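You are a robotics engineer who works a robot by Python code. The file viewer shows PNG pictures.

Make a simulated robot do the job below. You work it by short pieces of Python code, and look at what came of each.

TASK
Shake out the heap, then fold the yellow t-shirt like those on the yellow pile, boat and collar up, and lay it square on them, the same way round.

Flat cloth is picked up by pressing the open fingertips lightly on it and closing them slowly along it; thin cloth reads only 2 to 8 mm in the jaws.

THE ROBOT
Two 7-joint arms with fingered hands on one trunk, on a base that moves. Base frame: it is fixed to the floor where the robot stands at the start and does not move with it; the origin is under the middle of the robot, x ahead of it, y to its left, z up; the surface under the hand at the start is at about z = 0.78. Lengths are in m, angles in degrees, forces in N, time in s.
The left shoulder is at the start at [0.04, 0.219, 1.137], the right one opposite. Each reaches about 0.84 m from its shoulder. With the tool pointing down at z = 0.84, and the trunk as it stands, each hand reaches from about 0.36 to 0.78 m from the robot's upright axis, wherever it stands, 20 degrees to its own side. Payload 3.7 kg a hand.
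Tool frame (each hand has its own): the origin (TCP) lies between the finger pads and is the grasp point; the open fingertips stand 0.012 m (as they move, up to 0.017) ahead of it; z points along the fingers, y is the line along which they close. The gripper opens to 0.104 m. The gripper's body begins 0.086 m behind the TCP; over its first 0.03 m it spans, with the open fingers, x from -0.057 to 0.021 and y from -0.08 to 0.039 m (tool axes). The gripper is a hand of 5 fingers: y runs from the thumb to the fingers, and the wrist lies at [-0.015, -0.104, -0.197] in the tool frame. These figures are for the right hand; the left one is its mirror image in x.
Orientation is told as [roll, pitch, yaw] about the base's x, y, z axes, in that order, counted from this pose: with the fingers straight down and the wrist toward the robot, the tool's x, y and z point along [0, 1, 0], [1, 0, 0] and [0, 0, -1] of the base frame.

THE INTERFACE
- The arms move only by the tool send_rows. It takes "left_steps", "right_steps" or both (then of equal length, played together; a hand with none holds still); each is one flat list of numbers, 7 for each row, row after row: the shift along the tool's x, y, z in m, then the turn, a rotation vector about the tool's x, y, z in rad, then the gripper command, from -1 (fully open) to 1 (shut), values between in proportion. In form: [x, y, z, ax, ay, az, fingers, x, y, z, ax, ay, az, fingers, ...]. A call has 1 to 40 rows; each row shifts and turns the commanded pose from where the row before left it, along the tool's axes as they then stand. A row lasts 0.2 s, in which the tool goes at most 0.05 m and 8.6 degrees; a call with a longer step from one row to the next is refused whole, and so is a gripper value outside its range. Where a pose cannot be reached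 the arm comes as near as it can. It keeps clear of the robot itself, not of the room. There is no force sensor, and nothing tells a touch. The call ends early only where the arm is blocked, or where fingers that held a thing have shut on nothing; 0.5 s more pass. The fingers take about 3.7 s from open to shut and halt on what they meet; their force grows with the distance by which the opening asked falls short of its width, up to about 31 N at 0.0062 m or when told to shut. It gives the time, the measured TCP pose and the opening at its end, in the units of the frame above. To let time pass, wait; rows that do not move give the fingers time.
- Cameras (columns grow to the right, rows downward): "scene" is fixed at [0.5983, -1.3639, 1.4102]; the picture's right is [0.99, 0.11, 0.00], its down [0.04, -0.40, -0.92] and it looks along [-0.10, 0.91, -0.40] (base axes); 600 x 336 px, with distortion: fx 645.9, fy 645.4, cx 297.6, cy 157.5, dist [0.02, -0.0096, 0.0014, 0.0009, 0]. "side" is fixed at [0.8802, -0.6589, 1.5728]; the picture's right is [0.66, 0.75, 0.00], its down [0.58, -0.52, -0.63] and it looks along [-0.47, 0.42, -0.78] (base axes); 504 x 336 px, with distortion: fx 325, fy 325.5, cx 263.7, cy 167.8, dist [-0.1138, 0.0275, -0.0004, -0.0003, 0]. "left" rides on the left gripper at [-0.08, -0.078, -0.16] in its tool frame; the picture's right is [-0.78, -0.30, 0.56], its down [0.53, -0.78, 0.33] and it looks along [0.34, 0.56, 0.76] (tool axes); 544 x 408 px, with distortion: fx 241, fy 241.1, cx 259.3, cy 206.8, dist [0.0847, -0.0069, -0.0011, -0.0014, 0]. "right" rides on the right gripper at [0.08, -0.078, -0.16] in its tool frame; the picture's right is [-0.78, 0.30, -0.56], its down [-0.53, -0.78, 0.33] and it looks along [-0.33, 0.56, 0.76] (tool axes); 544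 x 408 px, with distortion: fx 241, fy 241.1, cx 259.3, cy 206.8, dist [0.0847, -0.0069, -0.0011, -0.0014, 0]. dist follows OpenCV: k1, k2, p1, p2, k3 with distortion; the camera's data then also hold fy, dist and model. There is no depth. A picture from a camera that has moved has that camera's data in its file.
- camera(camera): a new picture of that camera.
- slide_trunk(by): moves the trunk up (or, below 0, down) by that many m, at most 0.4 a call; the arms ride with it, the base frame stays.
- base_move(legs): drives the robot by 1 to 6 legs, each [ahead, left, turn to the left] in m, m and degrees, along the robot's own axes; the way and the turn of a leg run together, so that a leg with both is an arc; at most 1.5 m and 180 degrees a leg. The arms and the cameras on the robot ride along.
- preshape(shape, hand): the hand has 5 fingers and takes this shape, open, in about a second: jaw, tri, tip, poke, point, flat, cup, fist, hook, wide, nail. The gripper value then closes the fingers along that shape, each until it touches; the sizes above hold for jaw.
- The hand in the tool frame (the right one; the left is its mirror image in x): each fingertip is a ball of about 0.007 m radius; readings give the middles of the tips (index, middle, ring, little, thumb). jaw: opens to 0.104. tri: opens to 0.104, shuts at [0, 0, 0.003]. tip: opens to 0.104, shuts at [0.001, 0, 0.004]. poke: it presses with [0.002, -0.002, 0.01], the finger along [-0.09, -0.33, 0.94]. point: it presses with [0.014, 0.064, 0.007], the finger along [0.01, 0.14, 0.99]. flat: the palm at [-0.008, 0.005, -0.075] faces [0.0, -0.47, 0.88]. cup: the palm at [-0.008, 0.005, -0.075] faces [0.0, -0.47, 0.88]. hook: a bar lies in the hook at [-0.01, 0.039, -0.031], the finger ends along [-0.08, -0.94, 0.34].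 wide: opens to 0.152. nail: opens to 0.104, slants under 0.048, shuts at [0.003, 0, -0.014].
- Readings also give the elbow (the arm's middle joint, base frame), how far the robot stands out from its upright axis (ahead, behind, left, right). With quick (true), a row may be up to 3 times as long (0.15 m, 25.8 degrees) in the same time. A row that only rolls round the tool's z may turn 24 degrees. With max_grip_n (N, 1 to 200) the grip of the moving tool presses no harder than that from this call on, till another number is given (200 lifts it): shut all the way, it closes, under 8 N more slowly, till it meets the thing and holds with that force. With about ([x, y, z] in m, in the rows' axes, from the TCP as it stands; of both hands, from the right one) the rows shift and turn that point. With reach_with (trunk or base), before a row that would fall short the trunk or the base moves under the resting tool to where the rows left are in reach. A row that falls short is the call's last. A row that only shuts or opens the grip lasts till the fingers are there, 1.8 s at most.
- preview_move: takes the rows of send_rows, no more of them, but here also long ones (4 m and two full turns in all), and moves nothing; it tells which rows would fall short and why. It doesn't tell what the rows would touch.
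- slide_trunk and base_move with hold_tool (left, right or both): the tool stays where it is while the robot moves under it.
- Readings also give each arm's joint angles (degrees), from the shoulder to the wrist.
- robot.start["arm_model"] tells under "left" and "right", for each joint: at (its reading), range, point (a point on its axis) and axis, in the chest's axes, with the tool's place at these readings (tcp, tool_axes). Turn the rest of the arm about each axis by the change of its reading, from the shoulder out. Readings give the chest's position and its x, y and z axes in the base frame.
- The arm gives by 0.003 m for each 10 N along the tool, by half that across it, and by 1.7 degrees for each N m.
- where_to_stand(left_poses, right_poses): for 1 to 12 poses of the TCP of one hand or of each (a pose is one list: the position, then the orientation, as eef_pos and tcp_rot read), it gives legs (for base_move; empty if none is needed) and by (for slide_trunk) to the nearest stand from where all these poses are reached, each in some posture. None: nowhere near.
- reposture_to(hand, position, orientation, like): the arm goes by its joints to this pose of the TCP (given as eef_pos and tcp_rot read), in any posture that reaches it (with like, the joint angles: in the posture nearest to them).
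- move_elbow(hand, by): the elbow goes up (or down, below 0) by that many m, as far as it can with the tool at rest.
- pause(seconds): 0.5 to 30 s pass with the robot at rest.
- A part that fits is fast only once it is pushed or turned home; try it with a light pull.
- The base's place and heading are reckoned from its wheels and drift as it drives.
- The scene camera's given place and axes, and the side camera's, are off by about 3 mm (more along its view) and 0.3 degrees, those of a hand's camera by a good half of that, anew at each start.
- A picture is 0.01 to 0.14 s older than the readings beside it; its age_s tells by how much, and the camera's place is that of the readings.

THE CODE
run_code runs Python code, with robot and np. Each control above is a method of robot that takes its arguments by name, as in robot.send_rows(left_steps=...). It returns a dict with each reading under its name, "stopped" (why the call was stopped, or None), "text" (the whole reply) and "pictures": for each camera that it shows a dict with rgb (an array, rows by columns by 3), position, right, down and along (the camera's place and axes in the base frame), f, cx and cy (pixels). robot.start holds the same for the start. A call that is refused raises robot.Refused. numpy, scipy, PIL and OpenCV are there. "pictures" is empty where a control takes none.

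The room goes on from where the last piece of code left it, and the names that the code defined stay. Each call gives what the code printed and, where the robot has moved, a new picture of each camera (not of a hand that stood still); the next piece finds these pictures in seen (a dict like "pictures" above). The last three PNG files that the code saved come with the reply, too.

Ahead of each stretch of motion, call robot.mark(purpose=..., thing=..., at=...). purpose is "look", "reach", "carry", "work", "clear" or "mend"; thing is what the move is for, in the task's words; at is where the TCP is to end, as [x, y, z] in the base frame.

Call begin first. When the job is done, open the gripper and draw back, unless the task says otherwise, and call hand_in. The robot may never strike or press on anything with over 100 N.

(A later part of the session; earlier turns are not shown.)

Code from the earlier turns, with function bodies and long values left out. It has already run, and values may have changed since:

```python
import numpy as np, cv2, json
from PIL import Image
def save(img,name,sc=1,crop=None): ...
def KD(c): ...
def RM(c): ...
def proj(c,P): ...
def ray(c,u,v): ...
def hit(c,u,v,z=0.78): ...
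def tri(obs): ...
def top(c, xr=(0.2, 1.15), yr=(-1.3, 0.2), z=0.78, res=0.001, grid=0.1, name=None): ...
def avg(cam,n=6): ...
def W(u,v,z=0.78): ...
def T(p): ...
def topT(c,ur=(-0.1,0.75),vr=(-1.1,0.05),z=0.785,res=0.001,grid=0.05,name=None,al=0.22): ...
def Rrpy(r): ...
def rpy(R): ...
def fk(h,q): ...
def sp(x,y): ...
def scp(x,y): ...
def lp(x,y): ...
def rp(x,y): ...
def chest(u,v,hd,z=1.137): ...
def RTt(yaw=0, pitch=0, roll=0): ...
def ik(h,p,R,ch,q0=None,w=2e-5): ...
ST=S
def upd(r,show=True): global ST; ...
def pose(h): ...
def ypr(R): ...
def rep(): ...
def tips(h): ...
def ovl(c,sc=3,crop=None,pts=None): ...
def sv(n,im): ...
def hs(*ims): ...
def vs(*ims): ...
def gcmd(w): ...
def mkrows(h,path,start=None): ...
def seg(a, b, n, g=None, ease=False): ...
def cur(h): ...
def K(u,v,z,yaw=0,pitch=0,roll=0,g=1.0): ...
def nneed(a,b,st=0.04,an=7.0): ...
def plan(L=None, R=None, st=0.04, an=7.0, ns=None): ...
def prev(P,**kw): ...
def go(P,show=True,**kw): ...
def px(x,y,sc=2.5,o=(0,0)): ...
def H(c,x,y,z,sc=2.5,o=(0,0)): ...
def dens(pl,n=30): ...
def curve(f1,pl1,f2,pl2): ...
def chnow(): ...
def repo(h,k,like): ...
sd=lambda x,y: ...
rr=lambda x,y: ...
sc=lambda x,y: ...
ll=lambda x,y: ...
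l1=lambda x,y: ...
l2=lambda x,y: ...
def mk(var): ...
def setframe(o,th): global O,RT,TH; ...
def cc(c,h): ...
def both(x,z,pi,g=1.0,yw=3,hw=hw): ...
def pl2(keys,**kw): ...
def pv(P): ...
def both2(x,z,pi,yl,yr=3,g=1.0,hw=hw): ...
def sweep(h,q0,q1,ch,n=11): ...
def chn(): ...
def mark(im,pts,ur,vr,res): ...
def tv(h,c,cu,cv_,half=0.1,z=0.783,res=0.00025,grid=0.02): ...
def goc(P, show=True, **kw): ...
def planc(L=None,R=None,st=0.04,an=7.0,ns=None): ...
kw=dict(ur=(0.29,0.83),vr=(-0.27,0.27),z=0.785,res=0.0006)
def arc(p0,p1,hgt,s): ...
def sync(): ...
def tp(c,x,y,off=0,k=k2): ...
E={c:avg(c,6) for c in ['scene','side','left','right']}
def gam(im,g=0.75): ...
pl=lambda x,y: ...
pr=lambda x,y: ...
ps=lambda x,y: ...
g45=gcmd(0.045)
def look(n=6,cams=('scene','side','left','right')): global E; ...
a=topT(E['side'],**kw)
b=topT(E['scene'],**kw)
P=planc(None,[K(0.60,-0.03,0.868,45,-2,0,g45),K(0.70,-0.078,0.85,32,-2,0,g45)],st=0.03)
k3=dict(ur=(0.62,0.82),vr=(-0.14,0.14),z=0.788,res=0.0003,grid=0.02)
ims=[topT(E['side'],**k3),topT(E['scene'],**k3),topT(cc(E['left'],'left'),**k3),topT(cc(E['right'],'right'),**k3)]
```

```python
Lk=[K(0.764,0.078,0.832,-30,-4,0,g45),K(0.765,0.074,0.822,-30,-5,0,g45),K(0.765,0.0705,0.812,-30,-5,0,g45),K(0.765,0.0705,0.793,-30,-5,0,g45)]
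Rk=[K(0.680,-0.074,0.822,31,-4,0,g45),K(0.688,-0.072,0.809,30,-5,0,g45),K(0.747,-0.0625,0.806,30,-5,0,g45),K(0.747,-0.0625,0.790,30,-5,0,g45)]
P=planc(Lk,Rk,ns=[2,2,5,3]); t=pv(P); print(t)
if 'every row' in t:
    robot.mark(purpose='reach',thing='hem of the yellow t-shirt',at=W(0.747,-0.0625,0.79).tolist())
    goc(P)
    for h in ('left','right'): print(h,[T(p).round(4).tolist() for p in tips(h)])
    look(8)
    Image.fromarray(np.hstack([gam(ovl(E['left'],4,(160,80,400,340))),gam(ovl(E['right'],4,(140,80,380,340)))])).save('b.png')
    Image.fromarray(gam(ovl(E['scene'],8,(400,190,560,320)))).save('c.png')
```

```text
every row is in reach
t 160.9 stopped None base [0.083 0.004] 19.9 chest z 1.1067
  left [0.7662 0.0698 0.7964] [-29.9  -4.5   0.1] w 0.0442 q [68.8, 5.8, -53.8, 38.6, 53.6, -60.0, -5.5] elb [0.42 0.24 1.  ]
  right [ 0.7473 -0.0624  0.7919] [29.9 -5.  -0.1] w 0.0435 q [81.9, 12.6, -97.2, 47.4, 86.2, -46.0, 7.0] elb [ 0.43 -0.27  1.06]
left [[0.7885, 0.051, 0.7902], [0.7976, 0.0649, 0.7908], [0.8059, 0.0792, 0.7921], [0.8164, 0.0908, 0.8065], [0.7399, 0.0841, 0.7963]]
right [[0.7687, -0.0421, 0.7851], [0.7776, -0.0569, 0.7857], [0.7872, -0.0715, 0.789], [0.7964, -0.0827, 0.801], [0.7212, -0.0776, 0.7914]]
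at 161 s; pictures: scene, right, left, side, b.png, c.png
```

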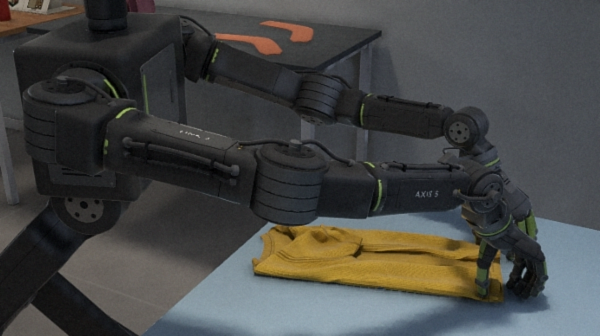

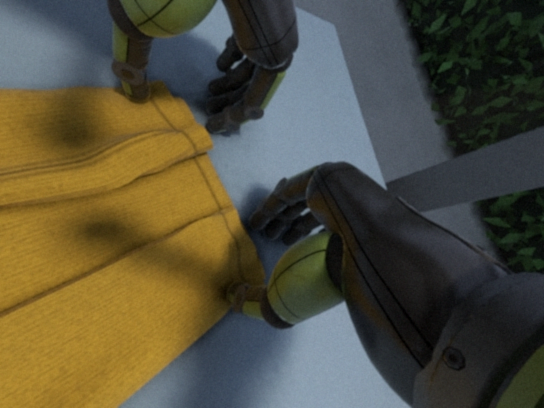

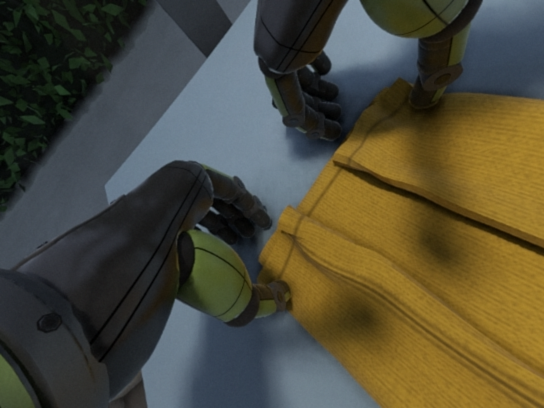

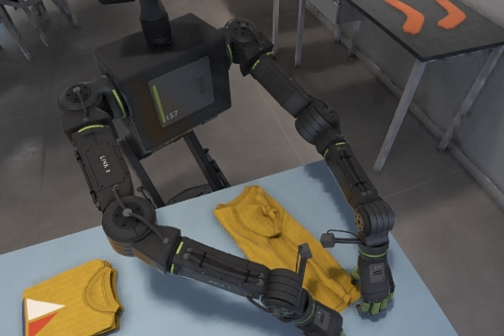

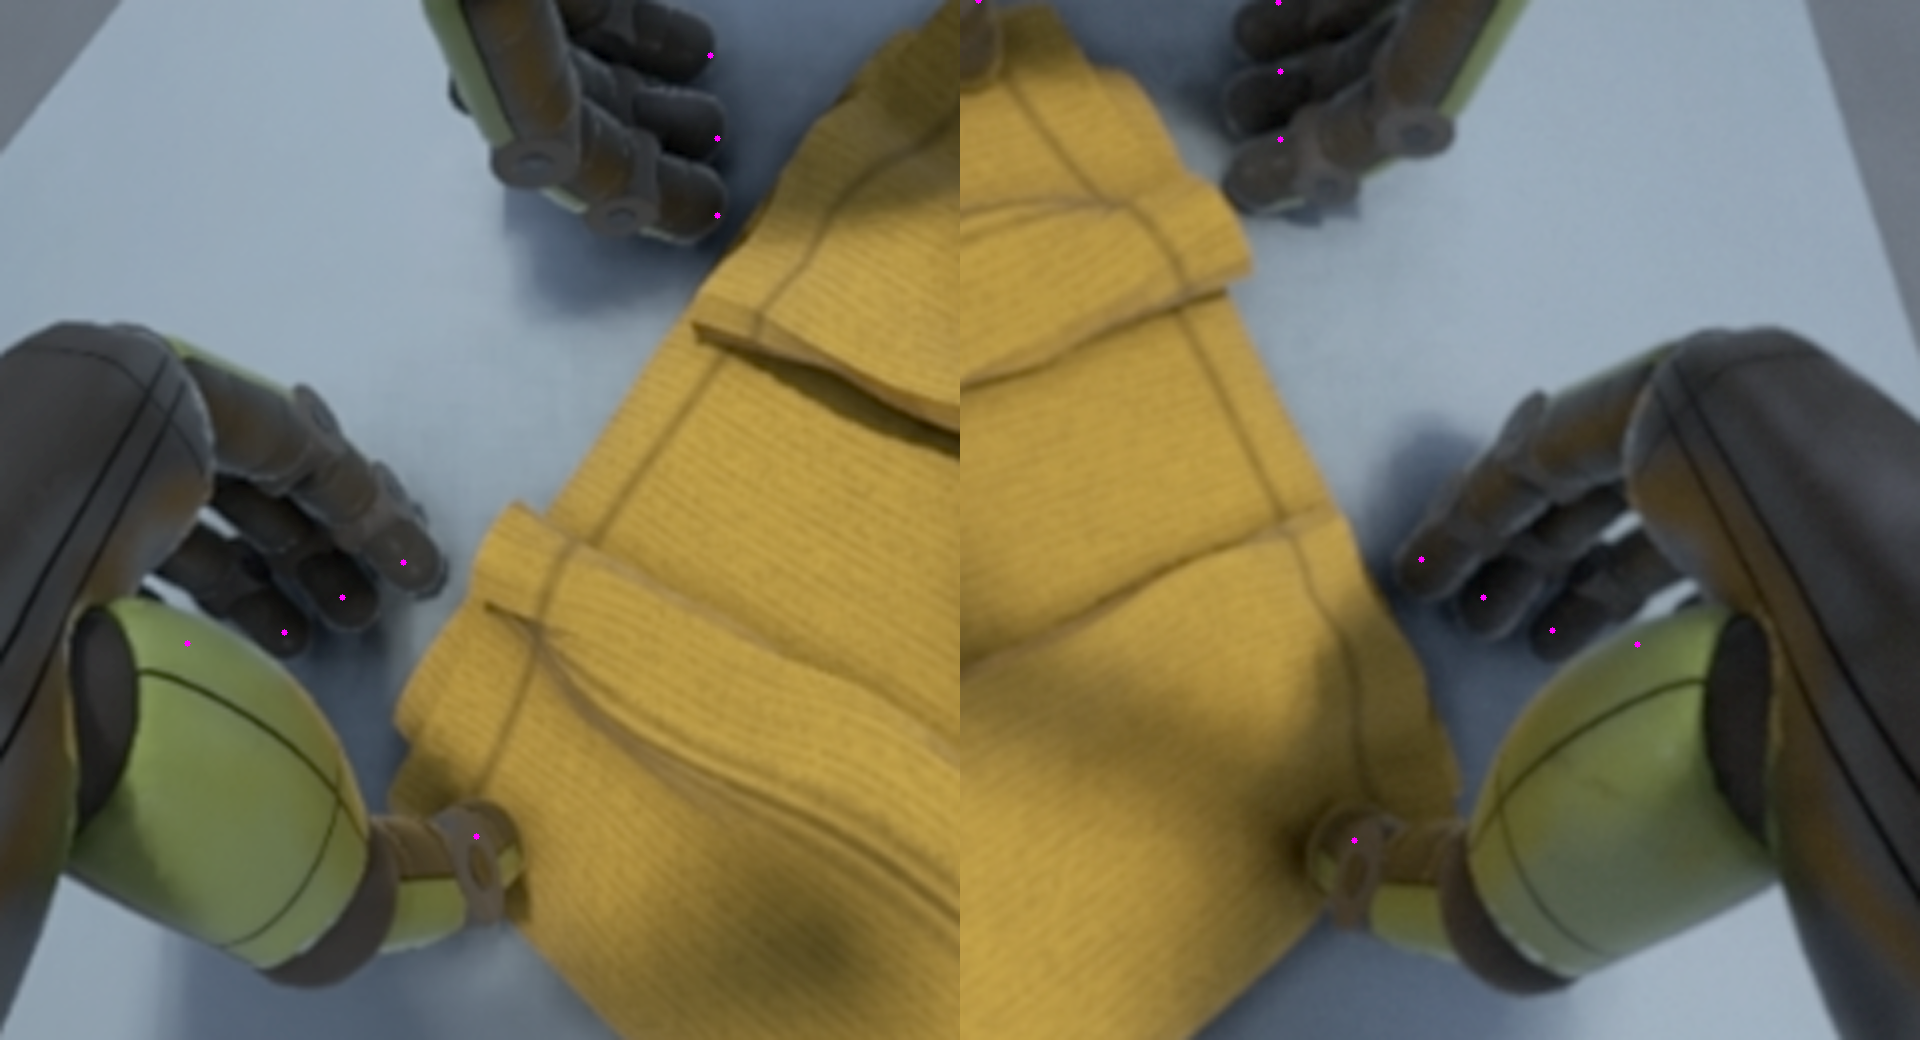

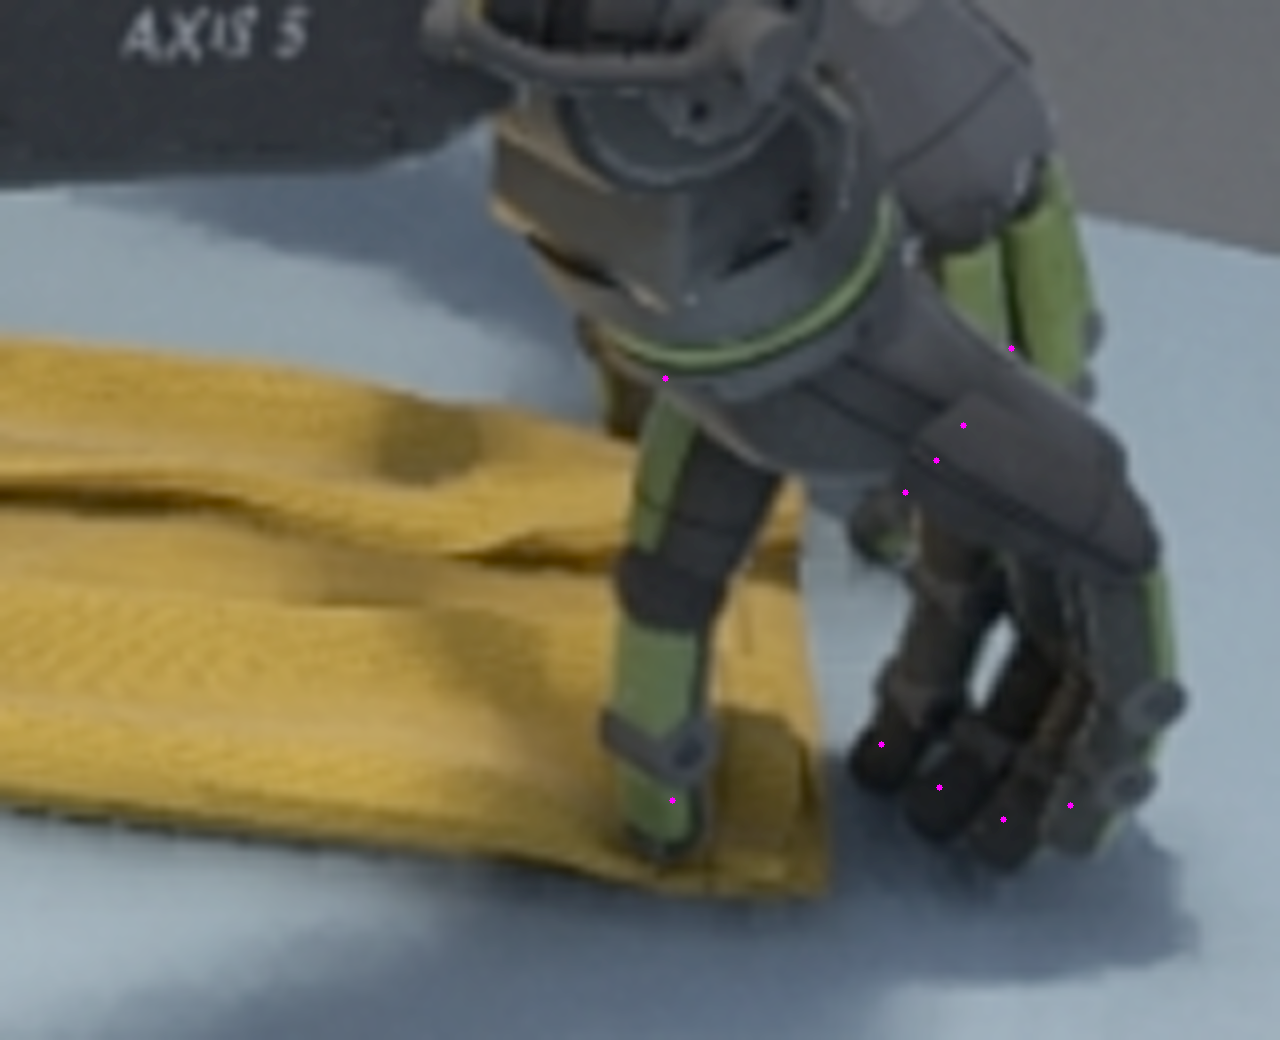

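```python
robot.mark(purpose='reach',thing='hem of the yellow t-shirt',at=W(0.742,-0.0635,0.79).tolist())
Lk=[K(0.760,0.0715,0.792,-30,-4,0,1.0)]*2
Rk=[K(0.742,-0.0635,0.7885,30,-4,0,1.0)]*2
goc(planc(Lk,Rk,ns=[10,2]))
robot.mark(purpose='work',thing='hem of the yellow t-shirt',at=W(0.735,-0.068,0.83).tolist())
goc(planc([K(0.752,0.075,0.833,-30,-3,0,1.0)],[K(0.735,-0.067,0.83,30,-3,0,1.0)],ns=[4]))
look(6)
Image.fromarray(np.hstack([gam(ovl(E['left'],4,(160,80,400,340))),gam(ovl(E['right'],4,(140,80,380,340)))])).save('b.png')
Image.fromarray(gam(ovl(E['scene'],5,(240,170,560,320)))).save('c.png')
```

```text
t 163.7 stopped None base [0.083 0.004] 19.9 chest z 1.107
  left [0.7595 0.0711 0.7926] [-30.   -4.   -0.2] w 0.0 q [66.8, 8.0, -53.9, 43.6, 52.8, -60.3, -3.3] elb [0.42 0.25 0.99]
  right [ 0.7419 -0.0637  0.7902] [29.9 -4.  -0.2] w 0.0038 q [82.8, 14.6, -100.0, 51.7, 85.6, -43.7, 10.6] elb [ 0.43 -0.28  1.07]
t 165.0 stopped None base [0.083 0.004] 19.9 chest z 1.1069
  left [0.7512 0.0757 0.833 ] [-30.   -2.9   0.1] w 0.0 q [67.5, 12.1, -53.0, 53.8, 52.1, -65.9, 1.2] elb [0.42 0.27 1.  ]
  right [ 0.7348 -0.0671  0.8303] [29.9 -3.1 -0. ] w 0.0029 q [86.7, 18.7, -99.0, 59.8, 83.8, -46.5, 15.0] elb [ 0.43 -0.3   1.09]
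at 165 s; pictures: scene, right, left, side, b.png, c.png
```

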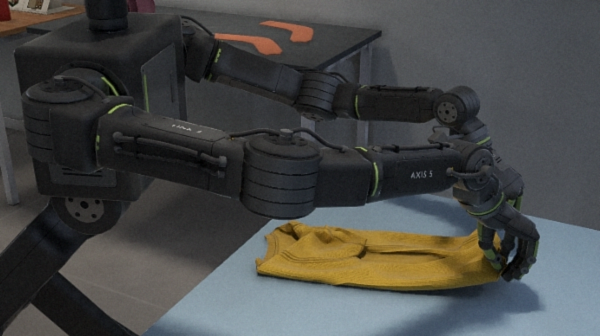

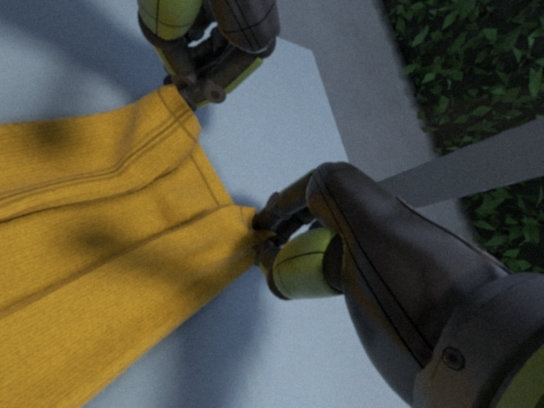

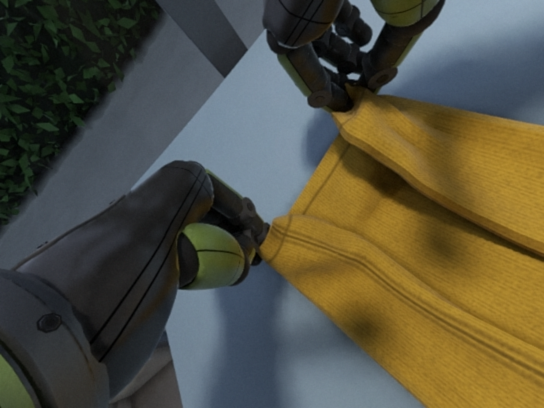

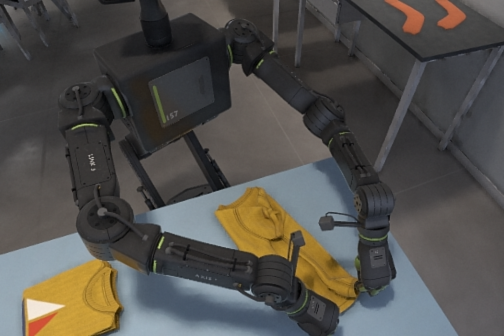

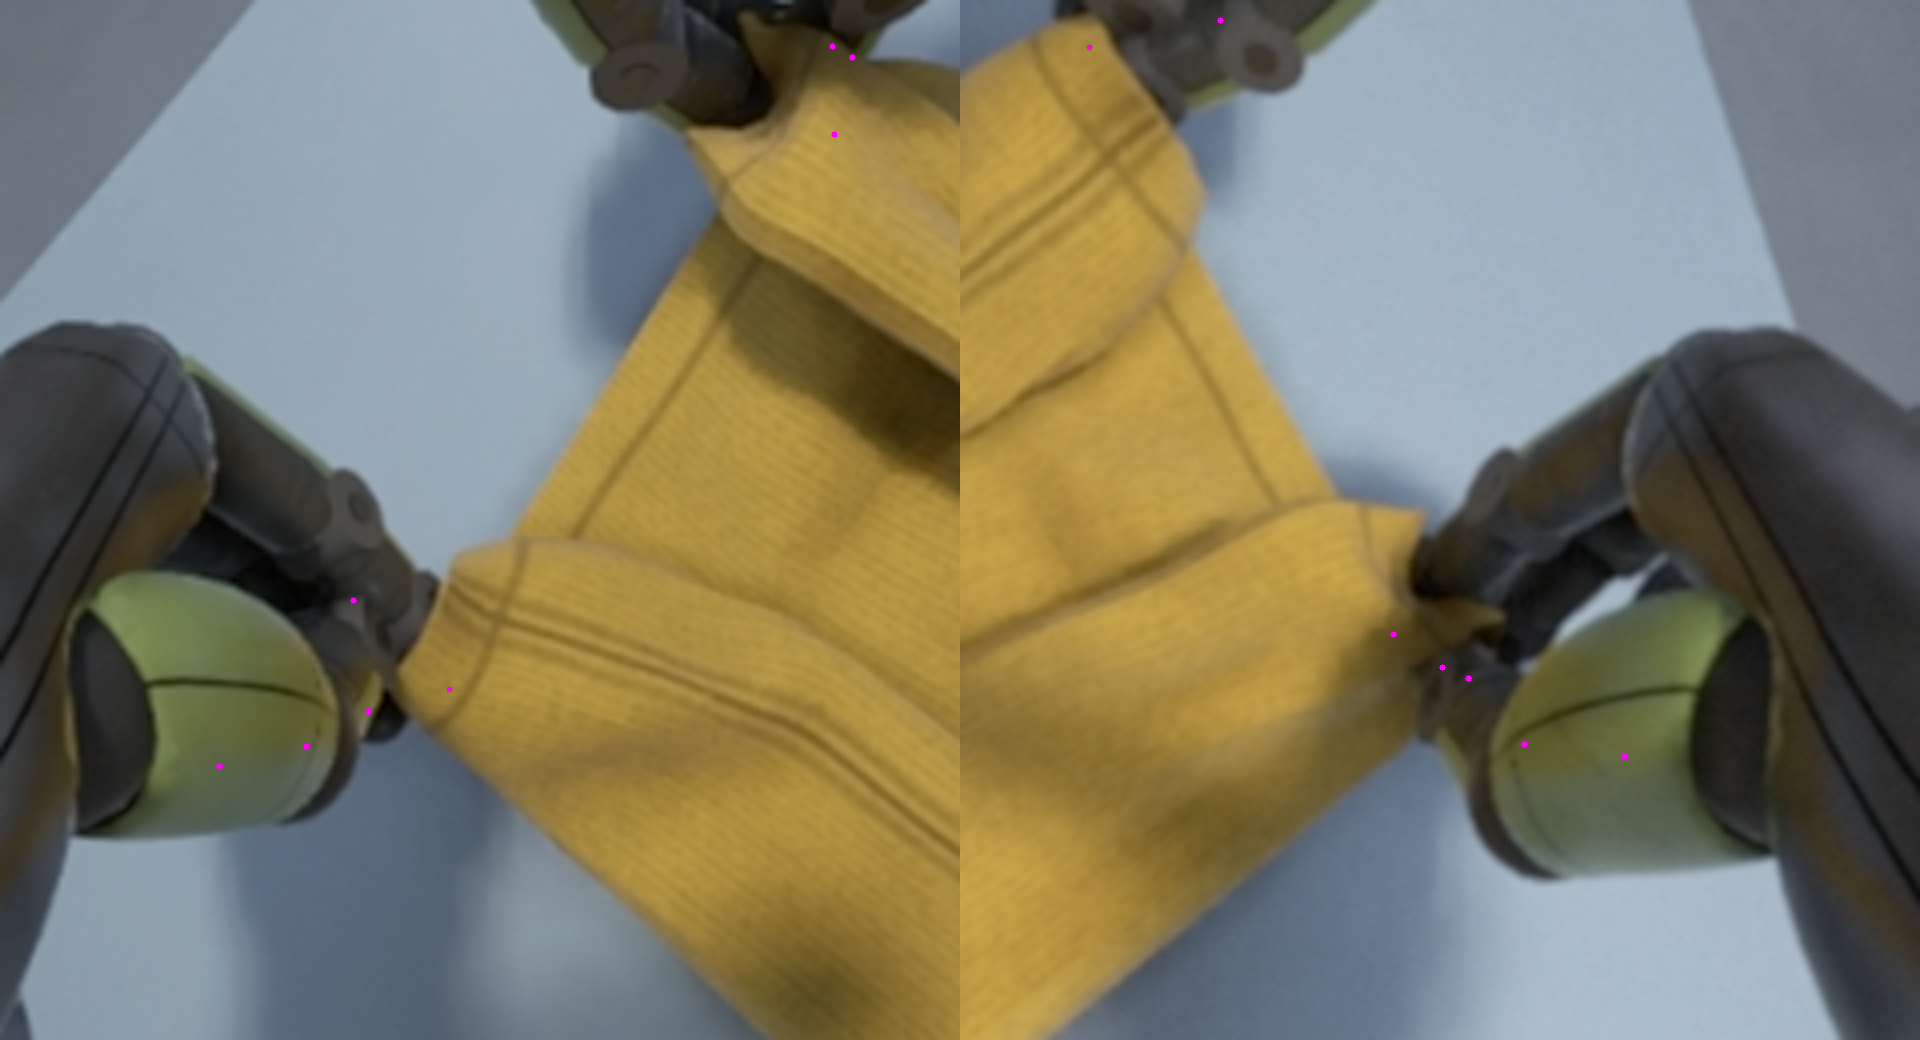

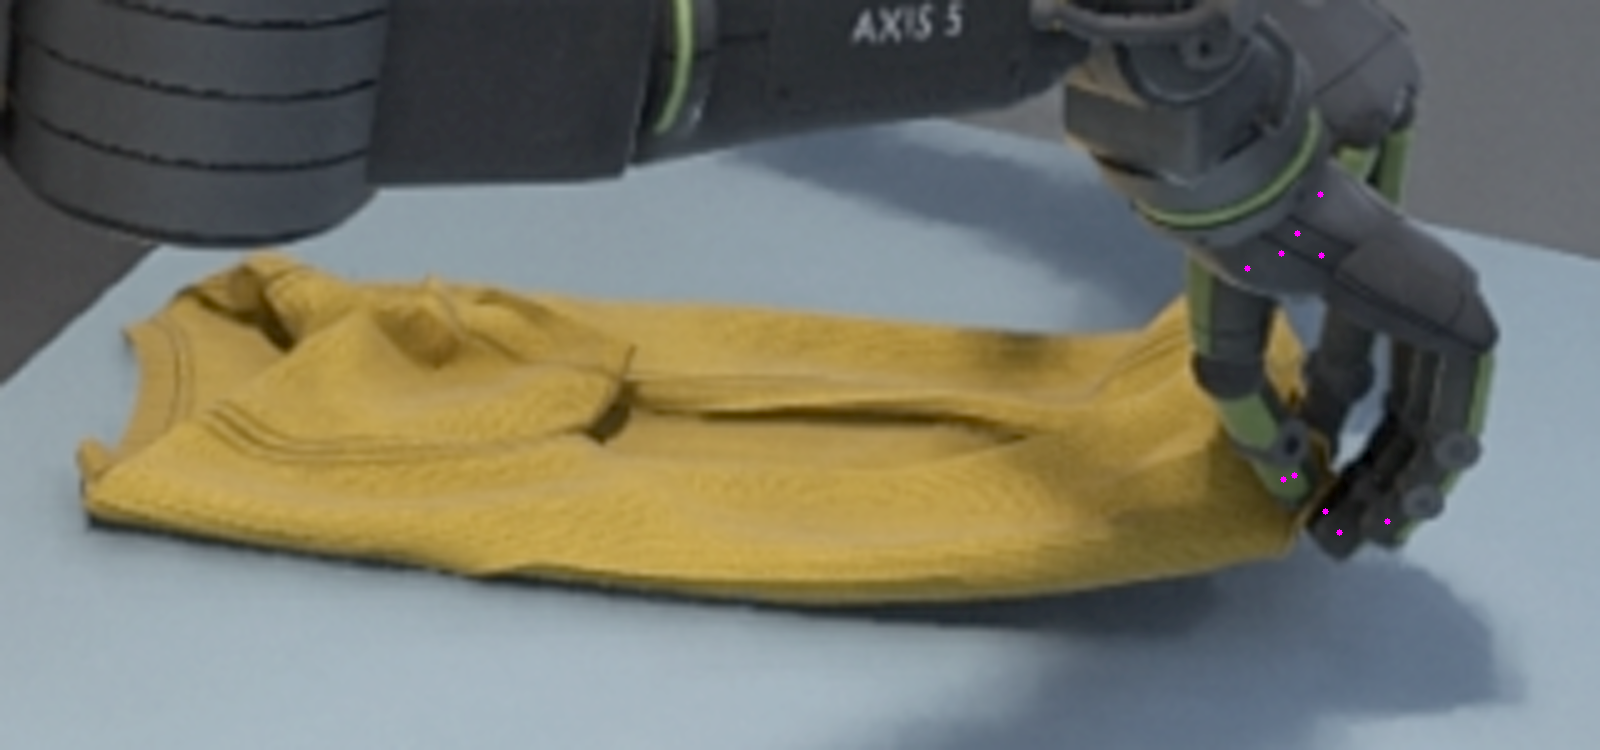

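```python
look(14)
cl,cr=cc(E['left'],'left'),cc(E['right'],'right')
Image.fromarray(gam(ovl(E['side'],10,(290,230,420,336)))).save('a.png')
Image.fromarray(np.hstack([gam(ovl(E['right'],8,(120,40,240,170),pts=[W(0,0,0)])),gam(ovl(E['left'],8,(290,40,410,170),pts=[W(0,0,0)]))])).save('b.png')
Image.fromarray(np.hstack([gam(ovl(E['left'],8,(210,180,330,310),pts=[W(0,0,0)]),.6),gam(ovl(E['right'],8,(200,180,320,310),pts=[W(0,0,0)]),.6)])).save('c.png')
for h in ('left','right'): print(h,ST[h+'_fingertips'])
```

```text
left [[-0.0066, -0.003, 0.0005], [0.0122, 0.0022, 0.0007], [0.028, 0.0021, -0.0004], [0.0423, 0.0032, -0.0112], [0.0017, 0.0194, -0.0102]]
right [[0.0069, 0.0105, 0.0044], [-0.013, 0.0111, 0.0046], [-0.0286, 0.0031, 0.0012], [-0.0441, 0.0062, -0.0119], [-0.0022, 0.0059, -0.0033]]
at 165 s; pictures: a.png, b.png, c.png
```

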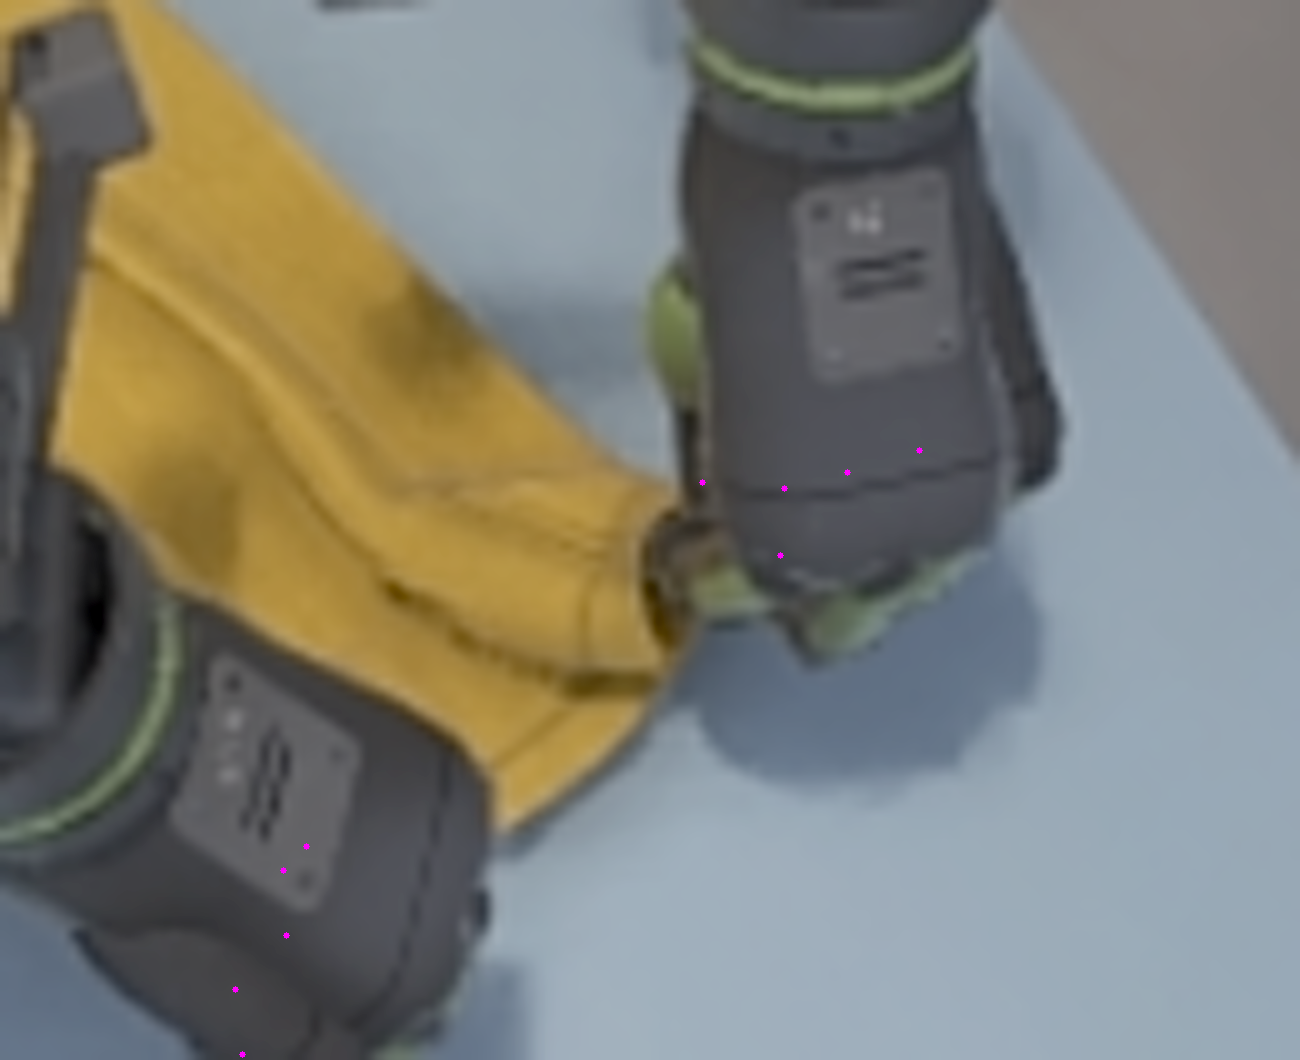

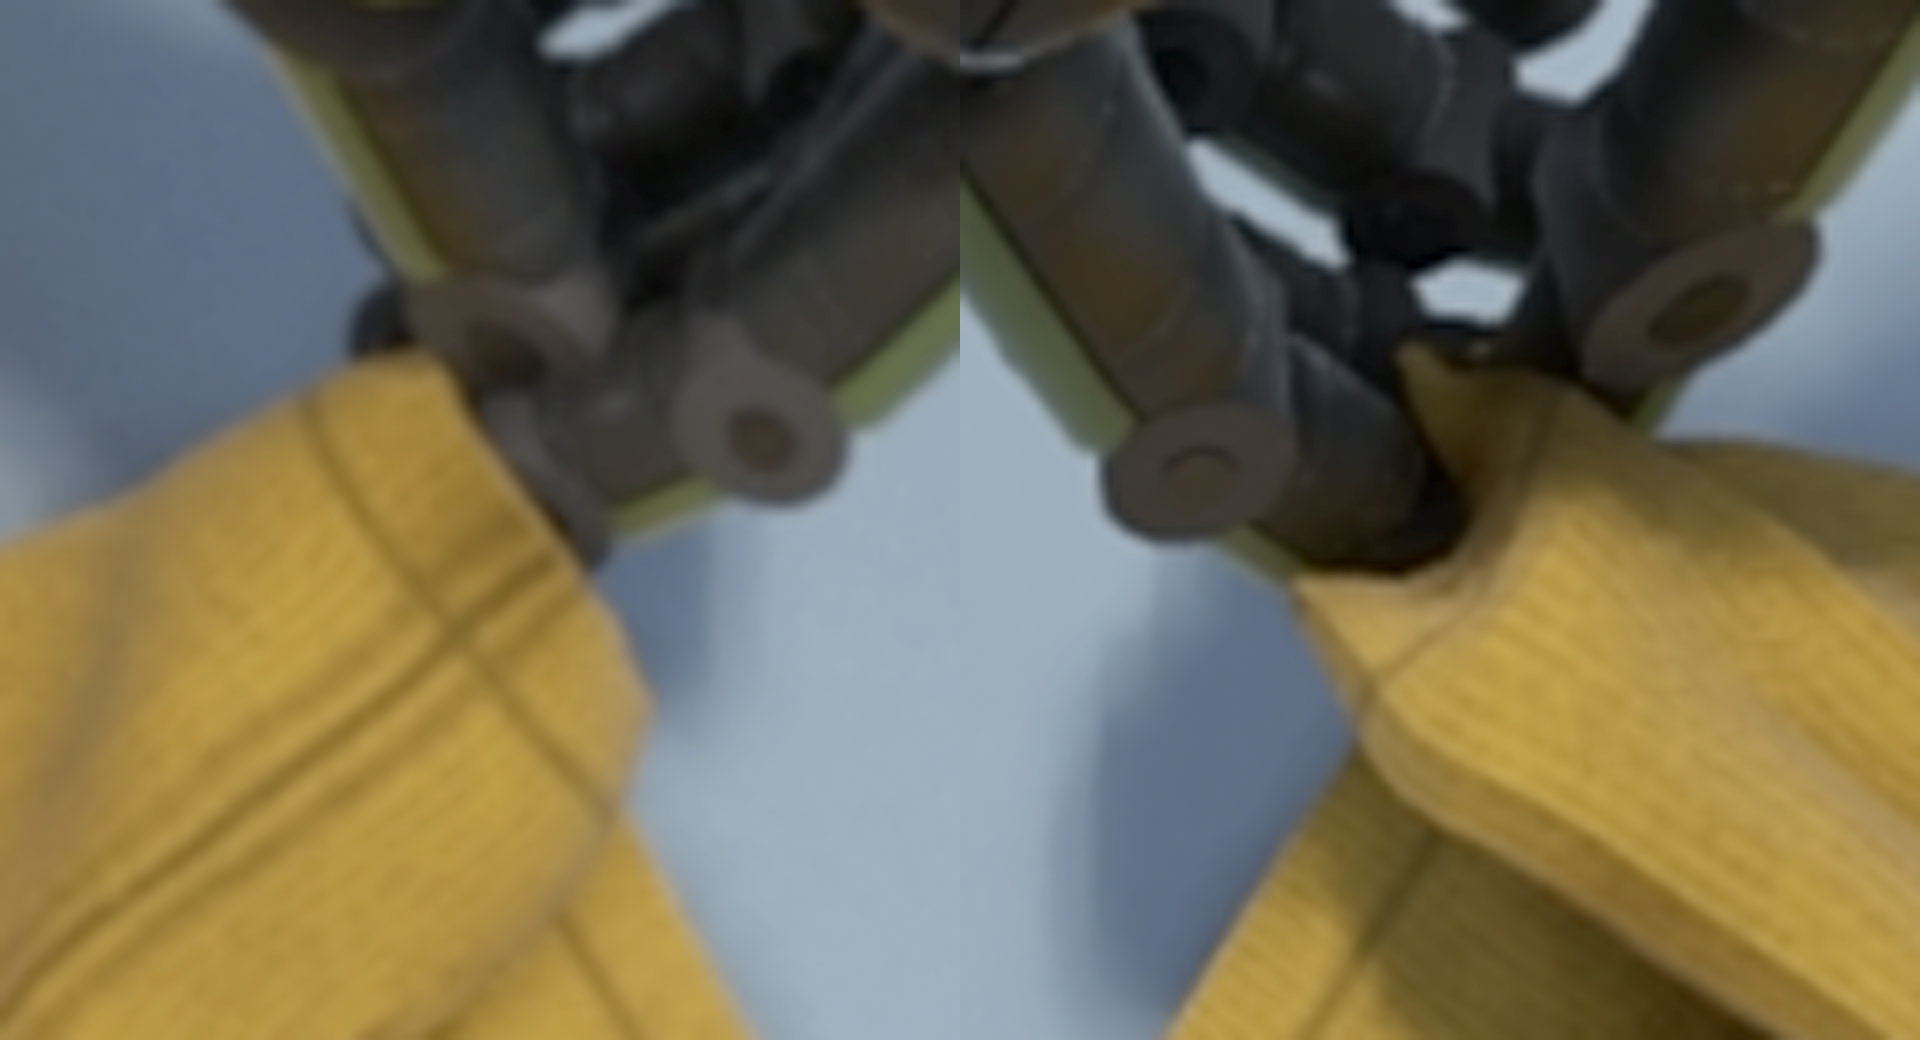

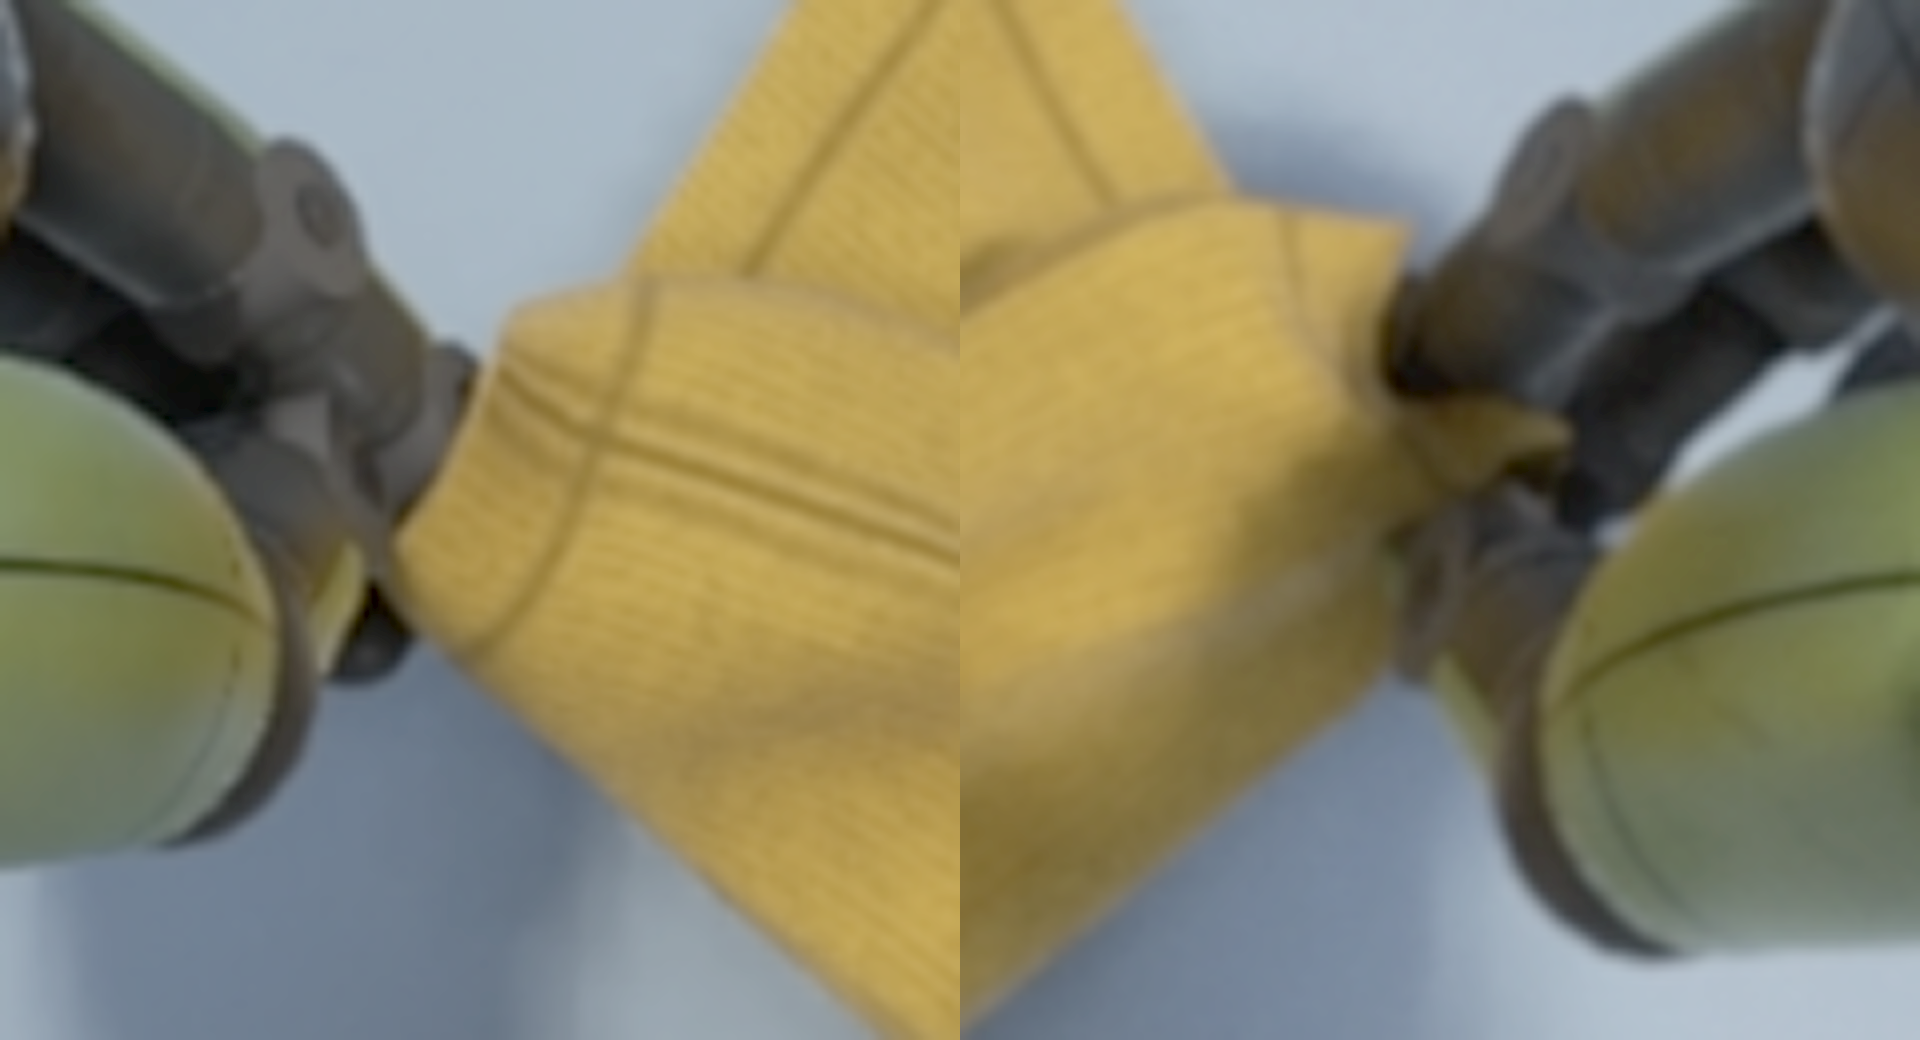

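```python
robot.mark(purpose='mend',thing='hem of the yellow t-shirt',at=W(0.768,0.072,0.812).tolist())
Lk=[K(0.762,0.076,0.800,-30,-4,0,1.0),K(0.768,0.075,0.800,-30,-4,0,g45),K(0.770,0.072,0.814,-30,-5,0,g45)]
Rk=[K(0.744,-0.068,0.798,30,-4,0,1.0)]*3
P=planc(Lk,Rk,ns=[3,8,2]); print(pv(P)); goc(P)
look(8)
ims=[topT(E['side'],**k3),topT(E['scene'],**k3),topT(cc(E['left'],'left'),**k3),topT(cc(E['right'],'right'),**k3)]
Image.fromarray(np.vstack([np.hstack(ims[:2]),np.hstack(ims[2:])])).save('a.png')
Image.fromarray(np.hstack([gam(ovl(E['left'],4,(160,80,400,340))),gam(ovl(E['right'],4,(80,40,320,300)))])).save('b.png')
```

```text
every row is in reach
t 185.4 stopped None base [0.083 0.004] 19.9 chest z 1.1061
  left [0.7695 0.0728 0.8144] [-30.   -4.6   0.1] w 0.0442 q [70.2, 6.0, -52.4, 39.2, 53.3, -62.3, -5.8] elb [0.42 0.24 1.01]
  right [ 0.7439 -0.0683  0.7977] [30.  -3.9 -0.1] w 0.0029 q [83.9, 15.4, -100.4, 52.5, 86.8, -44.0, 10.0] elb [ 0.43 -0.28  1.07]
at 185 s; pictures: scene, right, left, side, a.png, b.png
```

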